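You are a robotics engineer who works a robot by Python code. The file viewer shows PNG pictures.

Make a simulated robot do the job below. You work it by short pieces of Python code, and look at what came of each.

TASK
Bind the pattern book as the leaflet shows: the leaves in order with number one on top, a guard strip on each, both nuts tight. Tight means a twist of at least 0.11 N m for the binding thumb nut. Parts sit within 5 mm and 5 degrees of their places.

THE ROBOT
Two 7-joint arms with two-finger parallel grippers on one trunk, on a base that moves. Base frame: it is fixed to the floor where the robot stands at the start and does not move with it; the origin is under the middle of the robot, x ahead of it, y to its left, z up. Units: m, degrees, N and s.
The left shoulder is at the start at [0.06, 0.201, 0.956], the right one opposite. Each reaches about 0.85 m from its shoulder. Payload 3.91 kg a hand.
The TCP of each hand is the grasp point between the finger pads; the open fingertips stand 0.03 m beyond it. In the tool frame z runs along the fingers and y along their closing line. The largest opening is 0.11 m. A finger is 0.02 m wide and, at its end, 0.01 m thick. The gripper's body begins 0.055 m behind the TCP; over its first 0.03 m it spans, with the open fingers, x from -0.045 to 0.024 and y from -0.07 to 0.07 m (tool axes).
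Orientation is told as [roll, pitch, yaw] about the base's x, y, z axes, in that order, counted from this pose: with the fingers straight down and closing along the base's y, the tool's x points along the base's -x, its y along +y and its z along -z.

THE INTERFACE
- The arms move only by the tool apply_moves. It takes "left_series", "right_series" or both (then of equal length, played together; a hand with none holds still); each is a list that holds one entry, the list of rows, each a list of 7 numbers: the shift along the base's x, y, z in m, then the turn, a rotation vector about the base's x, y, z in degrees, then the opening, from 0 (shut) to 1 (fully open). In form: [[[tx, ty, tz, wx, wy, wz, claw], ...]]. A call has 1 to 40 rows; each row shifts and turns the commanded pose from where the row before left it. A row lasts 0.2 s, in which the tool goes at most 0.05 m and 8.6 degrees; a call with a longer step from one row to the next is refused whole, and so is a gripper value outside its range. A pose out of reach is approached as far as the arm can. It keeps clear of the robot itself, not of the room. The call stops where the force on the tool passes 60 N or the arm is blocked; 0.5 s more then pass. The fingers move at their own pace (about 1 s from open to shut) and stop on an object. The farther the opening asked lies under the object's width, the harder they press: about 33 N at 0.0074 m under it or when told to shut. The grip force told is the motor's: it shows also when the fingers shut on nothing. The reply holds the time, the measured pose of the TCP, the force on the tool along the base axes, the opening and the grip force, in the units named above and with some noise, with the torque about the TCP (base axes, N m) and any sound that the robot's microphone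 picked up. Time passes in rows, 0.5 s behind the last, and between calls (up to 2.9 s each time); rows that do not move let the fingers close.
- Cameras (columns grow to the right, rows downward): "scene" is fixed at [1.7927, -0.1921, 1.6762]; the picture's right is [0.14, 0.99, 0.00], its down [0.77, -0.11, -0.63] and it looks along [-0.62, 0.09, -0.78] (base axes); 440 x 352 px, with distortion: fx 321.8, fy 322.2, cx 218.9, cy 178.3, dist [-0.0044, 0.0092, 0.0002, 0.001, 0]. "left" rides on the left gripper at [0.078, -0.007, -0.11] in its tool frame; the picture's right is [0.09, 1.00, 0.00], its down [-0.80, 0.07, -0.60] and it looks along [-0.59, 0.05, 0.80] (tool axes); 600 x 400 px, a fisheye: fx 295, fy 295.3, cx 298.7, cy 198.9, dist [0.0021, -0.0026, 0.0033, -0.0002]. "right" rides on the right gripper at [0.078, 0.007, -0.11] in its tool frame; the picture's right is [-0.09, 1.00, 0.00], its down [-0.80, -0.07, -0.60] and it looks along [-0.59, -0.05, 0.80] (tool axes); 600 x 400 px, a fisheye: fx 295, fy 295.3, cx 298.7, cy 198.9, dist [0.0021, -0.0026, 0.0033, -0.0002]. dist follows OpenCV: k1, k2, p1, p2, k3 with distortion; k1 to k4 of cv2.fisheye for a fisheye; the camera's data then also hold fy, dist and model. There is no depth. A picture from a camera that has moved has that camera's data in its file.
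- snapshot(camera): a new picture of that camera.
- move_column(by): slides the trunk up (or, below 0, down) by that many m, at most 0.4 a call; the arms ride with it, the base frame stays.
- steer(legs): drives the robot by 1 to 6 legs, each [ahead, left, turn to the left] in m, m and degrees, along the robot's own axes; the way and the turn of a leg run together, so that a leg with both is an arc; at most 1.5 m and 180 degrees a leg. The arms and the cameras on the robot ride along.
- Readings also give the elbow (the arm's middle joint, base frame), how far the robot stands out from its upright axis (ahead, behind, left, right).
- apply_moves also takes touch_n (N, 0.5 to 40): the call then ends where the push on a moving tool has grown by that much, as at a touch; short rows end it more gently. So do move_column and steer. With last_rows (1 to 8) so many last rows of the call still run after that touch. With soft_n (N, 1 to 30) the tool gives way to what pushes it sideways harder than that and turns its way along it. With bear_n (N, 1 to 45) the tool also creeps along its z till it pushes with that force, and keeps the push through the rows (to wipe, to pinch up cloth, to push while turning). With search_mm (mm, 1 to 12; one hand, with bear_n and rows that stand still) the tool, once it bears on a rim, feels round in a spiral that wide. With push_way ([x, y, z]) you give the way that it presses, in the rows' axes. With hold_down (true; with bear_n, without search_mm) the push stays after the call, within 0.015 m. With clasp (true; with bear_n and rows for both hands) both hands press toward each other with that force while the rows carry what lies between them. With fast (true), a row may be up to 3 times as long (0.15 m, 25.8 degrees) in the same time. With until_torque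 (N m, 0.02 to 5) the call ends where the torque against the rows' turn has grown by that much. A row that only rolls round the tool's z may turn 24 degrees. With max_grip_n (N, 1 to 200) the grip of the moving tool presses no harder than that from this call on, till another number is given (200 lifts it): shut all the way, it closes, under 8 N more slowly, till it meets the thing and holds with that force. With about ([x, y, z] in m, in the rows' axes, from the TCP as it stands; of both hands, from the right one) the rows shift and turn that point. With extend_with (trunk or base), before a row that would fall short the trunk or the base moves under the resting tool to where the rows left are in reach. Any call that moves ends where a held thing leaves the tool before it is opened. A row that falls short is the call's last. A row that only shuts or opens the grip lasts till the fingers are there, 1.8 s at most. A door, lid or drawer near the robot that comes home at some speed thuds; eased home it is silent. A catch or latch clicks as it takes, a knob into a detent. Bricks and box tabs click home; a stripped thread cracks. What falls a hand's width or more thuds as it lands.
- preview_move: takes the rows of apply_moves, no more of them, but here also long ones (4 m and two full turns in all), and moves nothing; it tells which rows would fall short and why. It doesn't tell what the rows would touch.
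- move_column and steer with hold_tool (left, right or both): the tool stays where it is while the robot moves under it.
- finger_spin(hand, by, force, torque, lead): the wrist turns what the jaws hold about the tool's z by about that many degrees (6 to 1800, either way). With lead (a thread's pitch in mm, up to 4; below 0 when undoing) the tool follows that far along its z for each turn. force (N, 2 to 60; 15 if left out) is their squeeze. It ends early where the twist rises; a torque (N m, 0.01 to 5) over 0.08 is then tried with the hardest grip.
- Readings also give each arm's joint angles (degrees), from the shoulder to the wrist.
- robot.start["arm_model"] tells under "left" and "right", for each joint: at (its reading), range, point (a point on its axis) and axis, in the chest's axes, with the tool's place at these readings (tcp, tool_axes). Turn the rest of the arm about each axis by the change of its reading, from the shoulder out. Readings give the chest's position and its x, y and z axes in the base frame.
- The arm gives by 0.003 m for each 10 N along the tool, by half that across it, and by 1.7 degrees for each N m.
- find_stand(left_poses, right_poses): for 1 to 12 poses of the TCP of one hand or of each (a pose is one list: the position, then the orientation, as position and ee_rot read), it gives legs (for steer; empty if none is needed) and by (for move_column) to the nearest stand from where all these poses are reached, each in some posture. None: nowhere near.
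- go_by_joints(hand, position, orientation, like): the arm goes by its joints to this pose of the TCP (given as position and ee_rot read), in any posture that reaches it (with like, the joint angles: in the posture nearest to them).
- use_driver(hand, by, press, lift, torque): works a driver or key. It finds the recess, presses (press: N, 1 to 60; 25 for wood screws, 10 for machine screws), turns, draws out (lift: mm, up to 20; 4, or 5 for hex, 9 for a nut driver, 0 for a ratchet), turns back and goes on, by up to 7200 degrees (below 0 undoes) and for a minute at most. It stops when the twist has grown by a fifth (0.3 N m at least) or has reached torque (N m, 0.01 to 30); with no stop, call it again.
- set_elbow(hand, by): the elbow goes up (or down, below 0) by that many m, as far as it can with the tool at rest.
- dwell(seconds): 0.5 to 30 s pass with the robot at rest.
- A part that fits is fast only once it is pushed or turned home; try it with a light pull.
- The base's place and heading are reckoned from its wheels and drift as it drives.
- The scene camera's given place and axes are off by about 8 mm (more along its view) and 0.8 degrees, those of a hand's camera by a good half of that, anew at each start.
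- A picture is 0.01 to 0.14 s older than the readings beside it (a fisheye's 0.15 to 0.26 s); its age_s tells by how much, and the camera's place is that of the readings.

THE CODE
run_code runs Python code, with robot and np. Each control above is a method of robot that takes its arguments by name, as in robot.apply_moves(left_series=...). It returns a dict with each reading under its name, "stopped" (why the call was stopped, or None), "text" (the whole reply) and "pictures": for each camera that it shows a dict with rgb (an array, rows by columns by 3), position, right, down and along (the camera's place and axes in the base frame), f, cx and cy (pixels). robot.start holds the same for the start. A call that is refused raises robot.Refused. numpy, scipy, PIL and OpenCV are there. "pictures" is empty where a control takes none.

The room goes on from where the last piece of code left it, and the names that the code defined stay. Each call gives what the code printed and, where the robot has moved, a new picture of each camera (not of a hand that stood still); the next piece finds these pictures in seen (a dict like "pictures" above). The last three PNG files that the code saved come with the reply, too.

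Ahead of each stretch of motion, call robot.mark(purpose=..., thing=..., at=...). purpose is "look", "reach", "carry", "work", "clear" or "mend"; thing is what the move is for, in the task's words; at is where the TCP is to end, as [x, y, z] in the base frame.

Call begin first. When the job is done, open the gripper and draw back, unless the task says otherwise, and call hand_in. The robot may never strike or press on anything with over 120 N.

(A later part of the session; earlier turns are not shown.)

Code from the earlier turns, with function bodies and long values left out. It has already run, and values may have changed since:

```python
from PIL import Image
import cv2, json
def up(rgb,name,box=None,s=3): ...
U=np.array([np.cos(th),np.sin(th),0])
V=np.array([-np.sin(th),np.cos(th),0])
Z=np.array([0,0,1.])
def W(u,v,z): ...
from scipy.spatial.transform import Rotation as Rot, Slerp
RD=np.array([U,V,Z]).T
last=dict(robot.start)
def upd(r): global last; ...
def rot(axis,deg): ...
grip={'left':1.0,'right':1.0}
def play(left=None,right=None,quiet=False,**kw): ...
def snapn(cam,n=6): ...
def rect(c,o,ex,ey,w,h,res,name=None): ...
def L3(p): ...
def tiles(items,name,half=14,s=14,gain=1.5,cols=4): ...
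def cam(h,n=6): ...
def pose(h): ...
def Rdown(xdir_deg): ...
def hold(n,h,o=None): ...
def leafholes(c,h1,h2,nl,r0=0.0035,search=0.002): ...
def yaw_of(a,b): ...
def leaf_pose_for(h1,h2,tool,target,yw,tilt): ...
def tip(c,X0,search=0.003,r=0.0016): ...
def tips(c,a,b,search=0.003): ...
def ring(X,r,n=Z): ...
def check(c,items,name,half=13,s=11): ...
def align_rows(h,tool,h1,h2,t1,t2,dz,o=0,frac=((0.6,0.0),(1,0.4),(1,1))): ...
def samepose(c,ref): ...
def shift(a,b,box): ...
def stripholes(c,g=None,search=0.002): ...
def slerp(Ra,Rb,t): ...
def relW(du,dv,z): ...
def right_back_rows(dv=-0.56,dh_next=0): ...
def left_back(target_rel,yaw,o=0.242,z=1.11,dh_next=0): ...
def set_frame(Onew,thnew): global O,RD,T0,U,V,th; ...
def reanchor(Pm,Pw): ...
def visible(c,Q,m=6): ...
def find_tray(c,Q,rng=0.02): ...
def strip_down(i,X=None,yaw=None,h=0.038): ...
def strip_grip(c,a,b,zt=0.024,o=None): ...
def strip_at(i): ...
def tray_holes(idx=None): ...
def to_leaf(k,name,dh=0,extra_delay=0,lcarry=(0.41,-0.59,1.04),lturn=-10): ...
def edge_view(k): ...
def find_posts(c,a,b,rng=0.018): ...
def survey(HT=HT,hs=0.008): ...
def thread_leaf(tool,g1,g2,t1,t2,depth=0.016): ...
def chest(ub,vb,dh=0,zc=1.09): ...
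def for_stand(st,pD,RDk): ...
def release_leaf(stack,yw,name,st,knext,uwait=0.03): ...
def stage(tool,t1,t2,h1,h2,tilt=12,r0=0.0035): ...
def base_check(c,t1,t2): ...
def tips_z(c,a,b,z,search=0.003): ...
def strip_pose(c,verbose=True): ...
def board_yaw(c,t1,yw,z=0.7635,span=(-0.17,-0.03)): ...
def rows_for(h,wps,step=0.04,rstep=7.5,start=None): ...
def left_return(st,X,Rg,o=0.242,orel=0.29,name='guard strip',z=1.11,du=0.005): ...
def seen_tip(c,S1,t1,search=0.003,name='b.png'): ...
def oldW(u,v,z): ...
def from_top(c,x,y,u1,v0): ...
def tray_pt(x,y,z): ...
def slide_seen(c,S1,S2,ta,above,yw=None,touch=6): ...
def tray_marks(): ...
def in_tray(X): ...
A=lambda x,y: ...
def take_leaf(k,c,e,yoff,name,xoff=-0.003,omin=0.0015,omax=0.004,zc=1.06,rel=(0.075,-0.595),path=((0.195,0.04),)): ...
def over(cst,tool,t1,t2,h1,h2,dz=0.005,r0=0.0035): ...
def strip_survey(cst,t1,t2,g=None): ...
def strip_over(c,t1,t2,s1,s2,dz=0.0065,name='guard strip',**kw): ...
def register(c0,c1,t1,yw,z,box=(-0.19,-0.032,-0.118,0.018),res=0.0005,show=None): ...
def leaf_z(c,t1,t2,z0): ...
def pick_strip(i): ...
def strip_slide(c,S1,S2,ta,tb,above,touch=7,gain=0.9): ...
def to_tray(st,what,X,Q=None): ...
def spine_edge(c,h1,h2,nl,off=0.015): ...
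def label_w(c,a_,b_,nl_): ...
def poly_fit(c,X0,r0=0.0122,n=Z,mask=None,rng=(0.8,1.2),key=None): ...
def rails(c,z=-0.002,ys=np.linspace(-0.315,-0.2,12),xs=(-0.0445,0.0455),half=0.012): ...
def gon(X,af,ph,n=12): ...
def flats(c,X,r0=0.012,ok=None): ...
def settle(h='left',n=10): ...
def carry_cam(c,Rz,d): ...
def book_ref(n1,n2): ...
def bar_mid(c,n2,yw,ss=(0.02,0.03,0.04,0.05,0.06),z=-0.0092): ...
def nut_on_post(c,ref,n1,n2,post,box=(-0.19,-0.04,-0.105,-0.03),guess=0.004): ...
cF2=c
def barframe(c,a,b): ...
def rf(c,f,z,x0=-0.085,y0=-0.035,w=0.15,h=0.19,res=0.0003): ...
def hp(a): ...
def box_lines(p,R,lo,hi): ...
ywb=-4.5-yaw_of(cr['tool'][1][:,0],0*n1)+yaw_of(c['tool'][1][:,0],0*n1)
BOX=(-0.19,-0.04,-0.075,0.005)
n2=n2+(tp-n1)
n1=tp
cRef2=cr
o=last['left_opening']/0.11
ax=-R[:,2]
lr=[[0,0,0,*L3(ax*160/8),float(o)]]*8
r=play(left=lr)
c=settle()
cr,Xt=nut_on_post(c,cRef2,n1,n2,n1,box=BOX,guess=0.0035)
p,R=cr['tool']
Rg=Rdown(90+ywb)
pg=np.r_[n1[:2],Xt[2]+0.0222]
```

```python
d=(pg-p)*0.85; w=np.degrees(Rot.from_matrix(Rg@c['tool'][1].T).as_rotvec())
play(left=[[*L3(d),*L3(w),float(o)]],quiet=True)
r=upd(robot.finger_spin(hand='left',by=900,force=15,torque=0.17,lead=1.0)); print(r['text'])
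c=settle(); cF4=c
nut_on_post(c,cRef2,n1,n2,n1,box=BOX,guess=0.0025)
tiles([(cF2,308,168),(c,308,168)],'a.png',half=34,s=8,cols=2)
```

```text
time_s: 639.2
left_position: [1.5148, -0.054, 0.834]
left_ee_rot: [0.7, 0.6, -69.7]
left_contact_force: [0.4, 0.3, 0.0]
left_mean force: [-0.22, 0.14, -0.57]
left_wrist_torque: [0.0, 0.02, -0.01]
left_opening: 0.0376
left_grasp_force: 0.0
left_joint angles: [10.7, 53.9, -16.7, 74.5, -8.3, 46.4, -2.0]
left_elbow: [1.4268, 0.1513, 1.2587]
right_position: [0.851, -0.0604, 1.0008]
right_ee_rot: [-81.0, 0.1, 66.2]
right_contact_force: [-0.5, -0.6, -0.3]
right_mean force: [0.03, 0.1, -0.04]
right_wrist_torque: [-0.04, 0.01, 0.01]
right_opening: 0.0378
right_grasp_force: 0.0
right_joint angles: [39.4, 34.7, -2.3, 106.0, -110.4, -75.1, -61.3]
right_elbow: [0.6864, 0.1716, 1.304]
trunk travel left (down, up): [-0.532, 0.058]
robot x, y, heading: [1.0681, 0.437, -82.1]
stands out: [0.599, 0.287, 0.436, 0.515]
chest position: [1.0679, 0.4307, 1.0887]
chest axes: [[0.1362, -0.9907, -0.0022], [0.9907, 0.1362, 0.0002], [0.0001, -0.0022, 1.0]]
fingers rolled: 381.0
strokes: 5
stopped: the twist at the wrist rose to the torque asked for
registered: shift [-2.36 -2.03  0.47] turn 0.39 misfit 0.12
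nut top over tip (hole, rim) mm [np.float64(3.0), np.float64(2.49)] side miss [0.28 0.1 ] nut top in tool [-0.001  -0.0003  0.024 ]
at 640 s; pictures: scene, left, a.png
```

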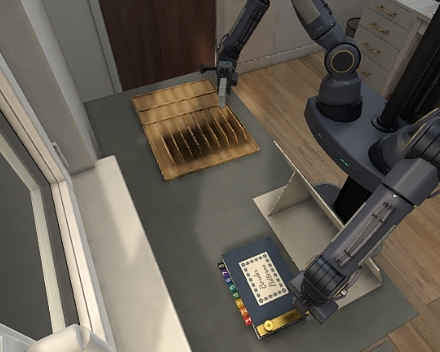

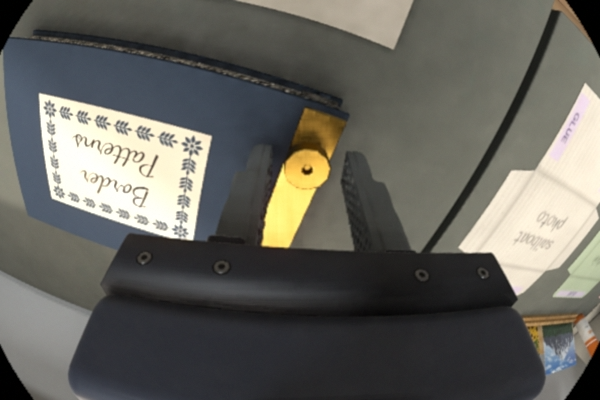

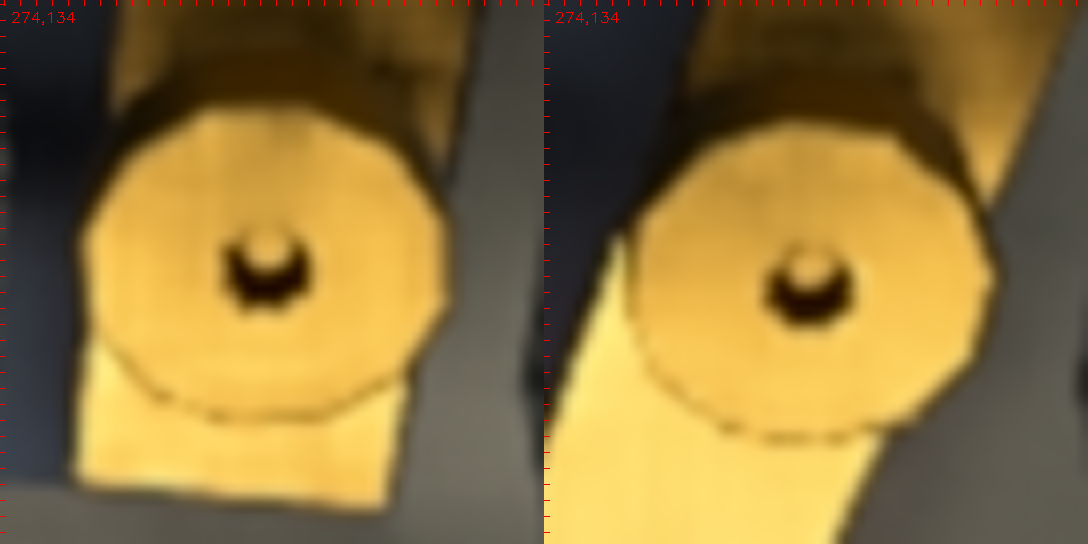

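```python
p,R=pose('left'); o=last['left_opening']/0.11; pw=W(1.10,-0.365,0.99); Rw=Rdown(90+ywb)
robot.mark(purpose='clear',thing='pattern book',at=L3(pw))
lr=rows_for('left',[(p+Z*0.015,R,o,1),(p+Z*0.045-V*0.022,slerp(R,Rw,0.3),0.5,1),(p+Z*0.085-V*0.045-U*0.01,slerp(R,Rw,0.6),0.6,1),(pw,Rw,0.6,3)],start=(p,R))+hold(2,'left',0.6)
t=robot.preview_move(left_series=[lr])['text']; assert t.startswith('every row'),t
play(left=lr)
c=cam('left',12); cEnd=c
eu=rot(Z,ywb)@U; ev=rot(Z,ywb)@V
im=rect(c,np.r_[n1[:2],n1[2]-0.013]+eu*0.04-ev*0.165,-eu,ev,0.29,0.21,0.0003); Image.fromarray(np.clip(im*1.2,0,255).astype(np.uint8)).save('a.png')
up(snapn('scene',12)['rgb'],'b.png',(205,225,330,352),8)
up(cam('right',12)['rgb'],'c.png',(290,50,410,170),7)
```

```text
t 641.9 stopped: None
  left D [ 1.1002 -0.3656  0.9886] rot [-0.3, 0.1, -84.1] F [-0.9, -1.0, 0.7] T [0.02, 0.01, 0.02] open 0.0657 grip 0.0 
     q [4.5, 48.4, -12.6, 56.4, -10.4, 71.8, -11.7] elbow [ 1.0628 -0.07    1.2909]
  > left joints allow a turn about the tool's z of: [170.0, -210.0]
at 642 s; pictures: scene, left, a.png, b.png, c.png
```

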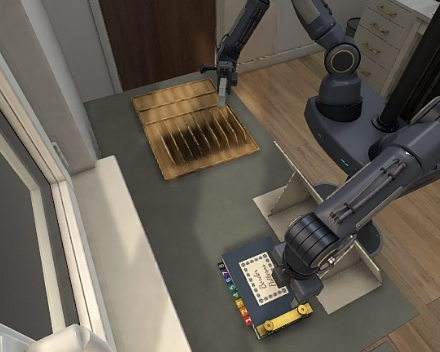

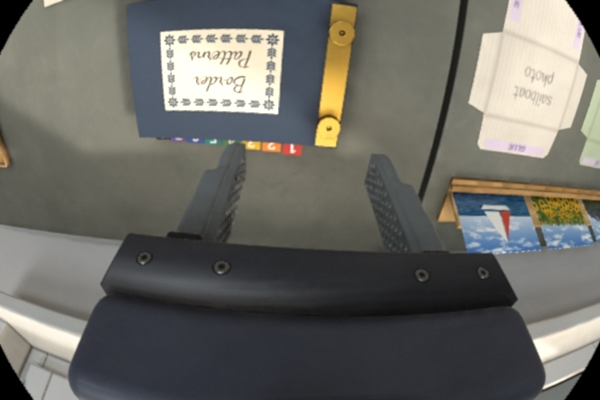

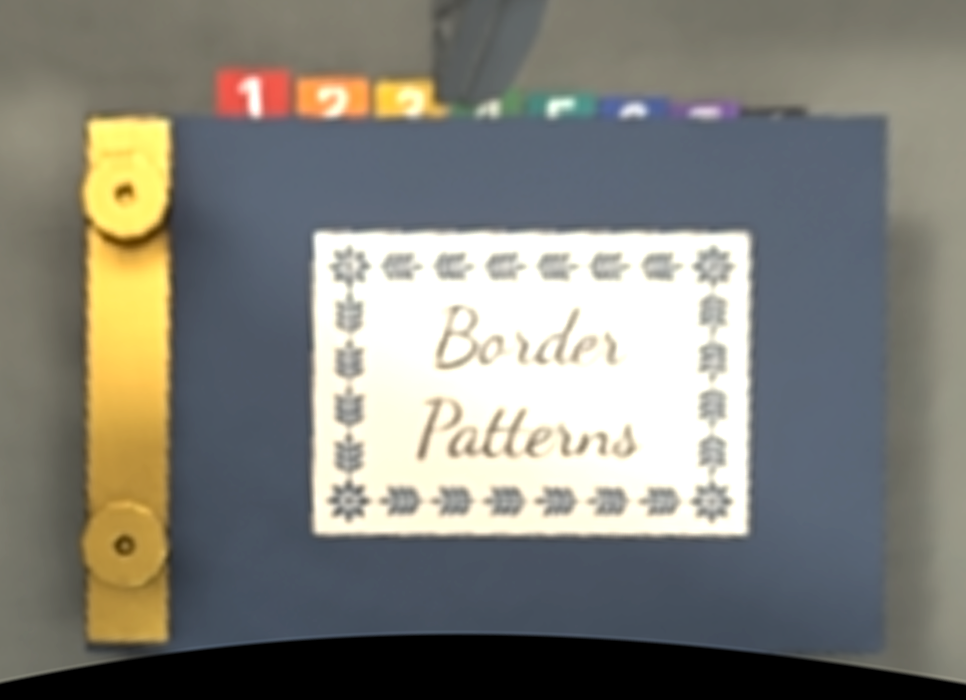

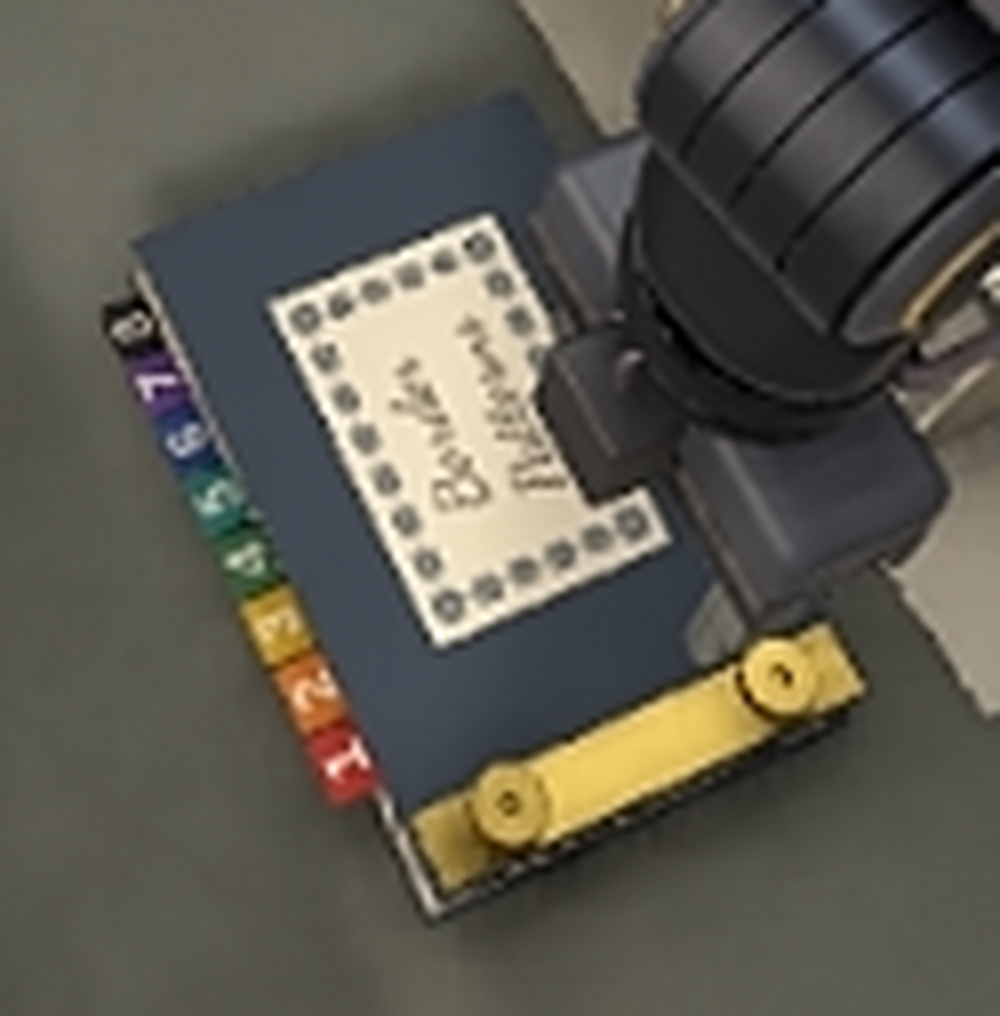

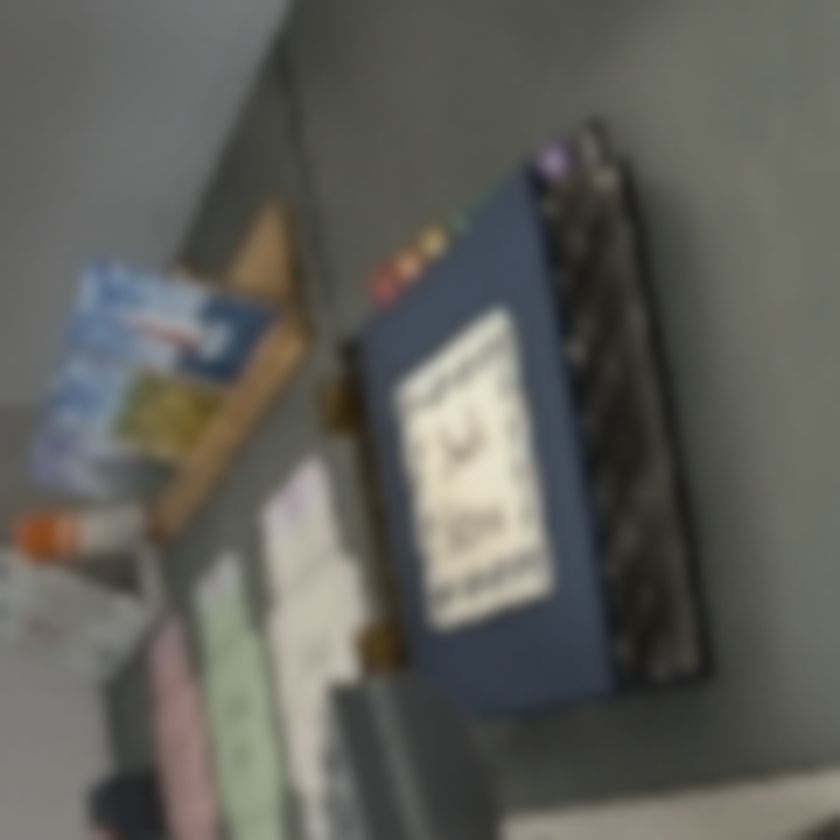

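```python
cr=register(cRef2,cF4,n1,yaw_of(n1,n2),n1[2]-0.0122,box=BOX)
ims=[]
for z in(n1[2]-0.0125,n1[2]-0.0435):
    im=rect(cr,np.r_[n1[:2],z]-eu*0.245+ev*0.065,eu,-ev,0.28,0.06,0.00025).astype(float); im=np.ascontiguousarray(np.clip(255*(im/255)**0.6*1.3-30,0,255).astype(np.uint8))
    y=int((0.065-0.030)/0.00025); 
    for x in range(0,1120,40): cv2.line(im,(x,y),(x+10,y),(255,0,0),1)
    for uu in(-0.223,0.015): x=int((uu+0.245)/0.00025); cv2.line(im,(x,y-20),(x,y+20),(255,0,0),1)
    ims.append(im)
Image.fromarray(np.vstack(ims)).save('a.png')
```

```text
registered: shift [-2.36 -2.03  0.47] turn 0.39 misfit 0.12
at 642 s; pictures: a.png
```

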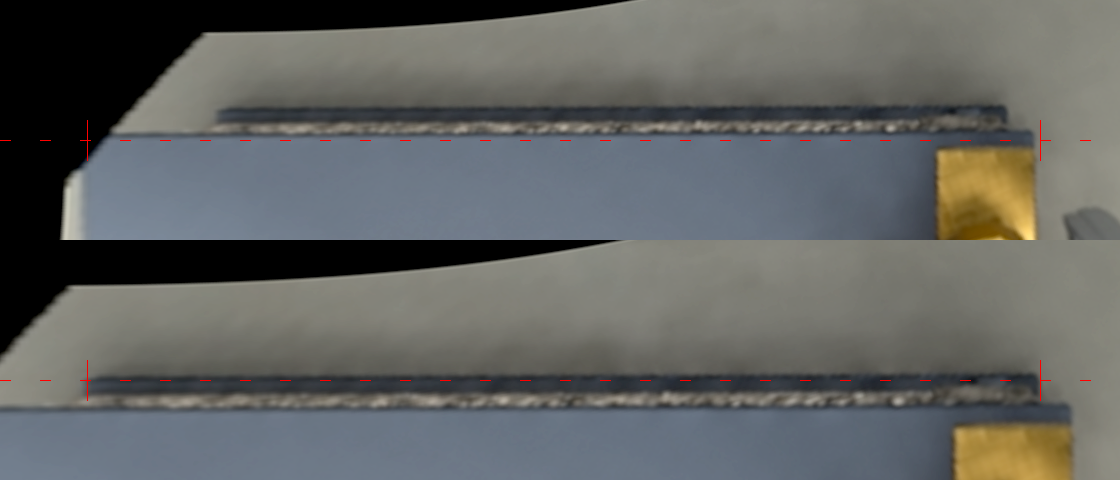

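Request:
hand_in()

```text
Handed in.
```

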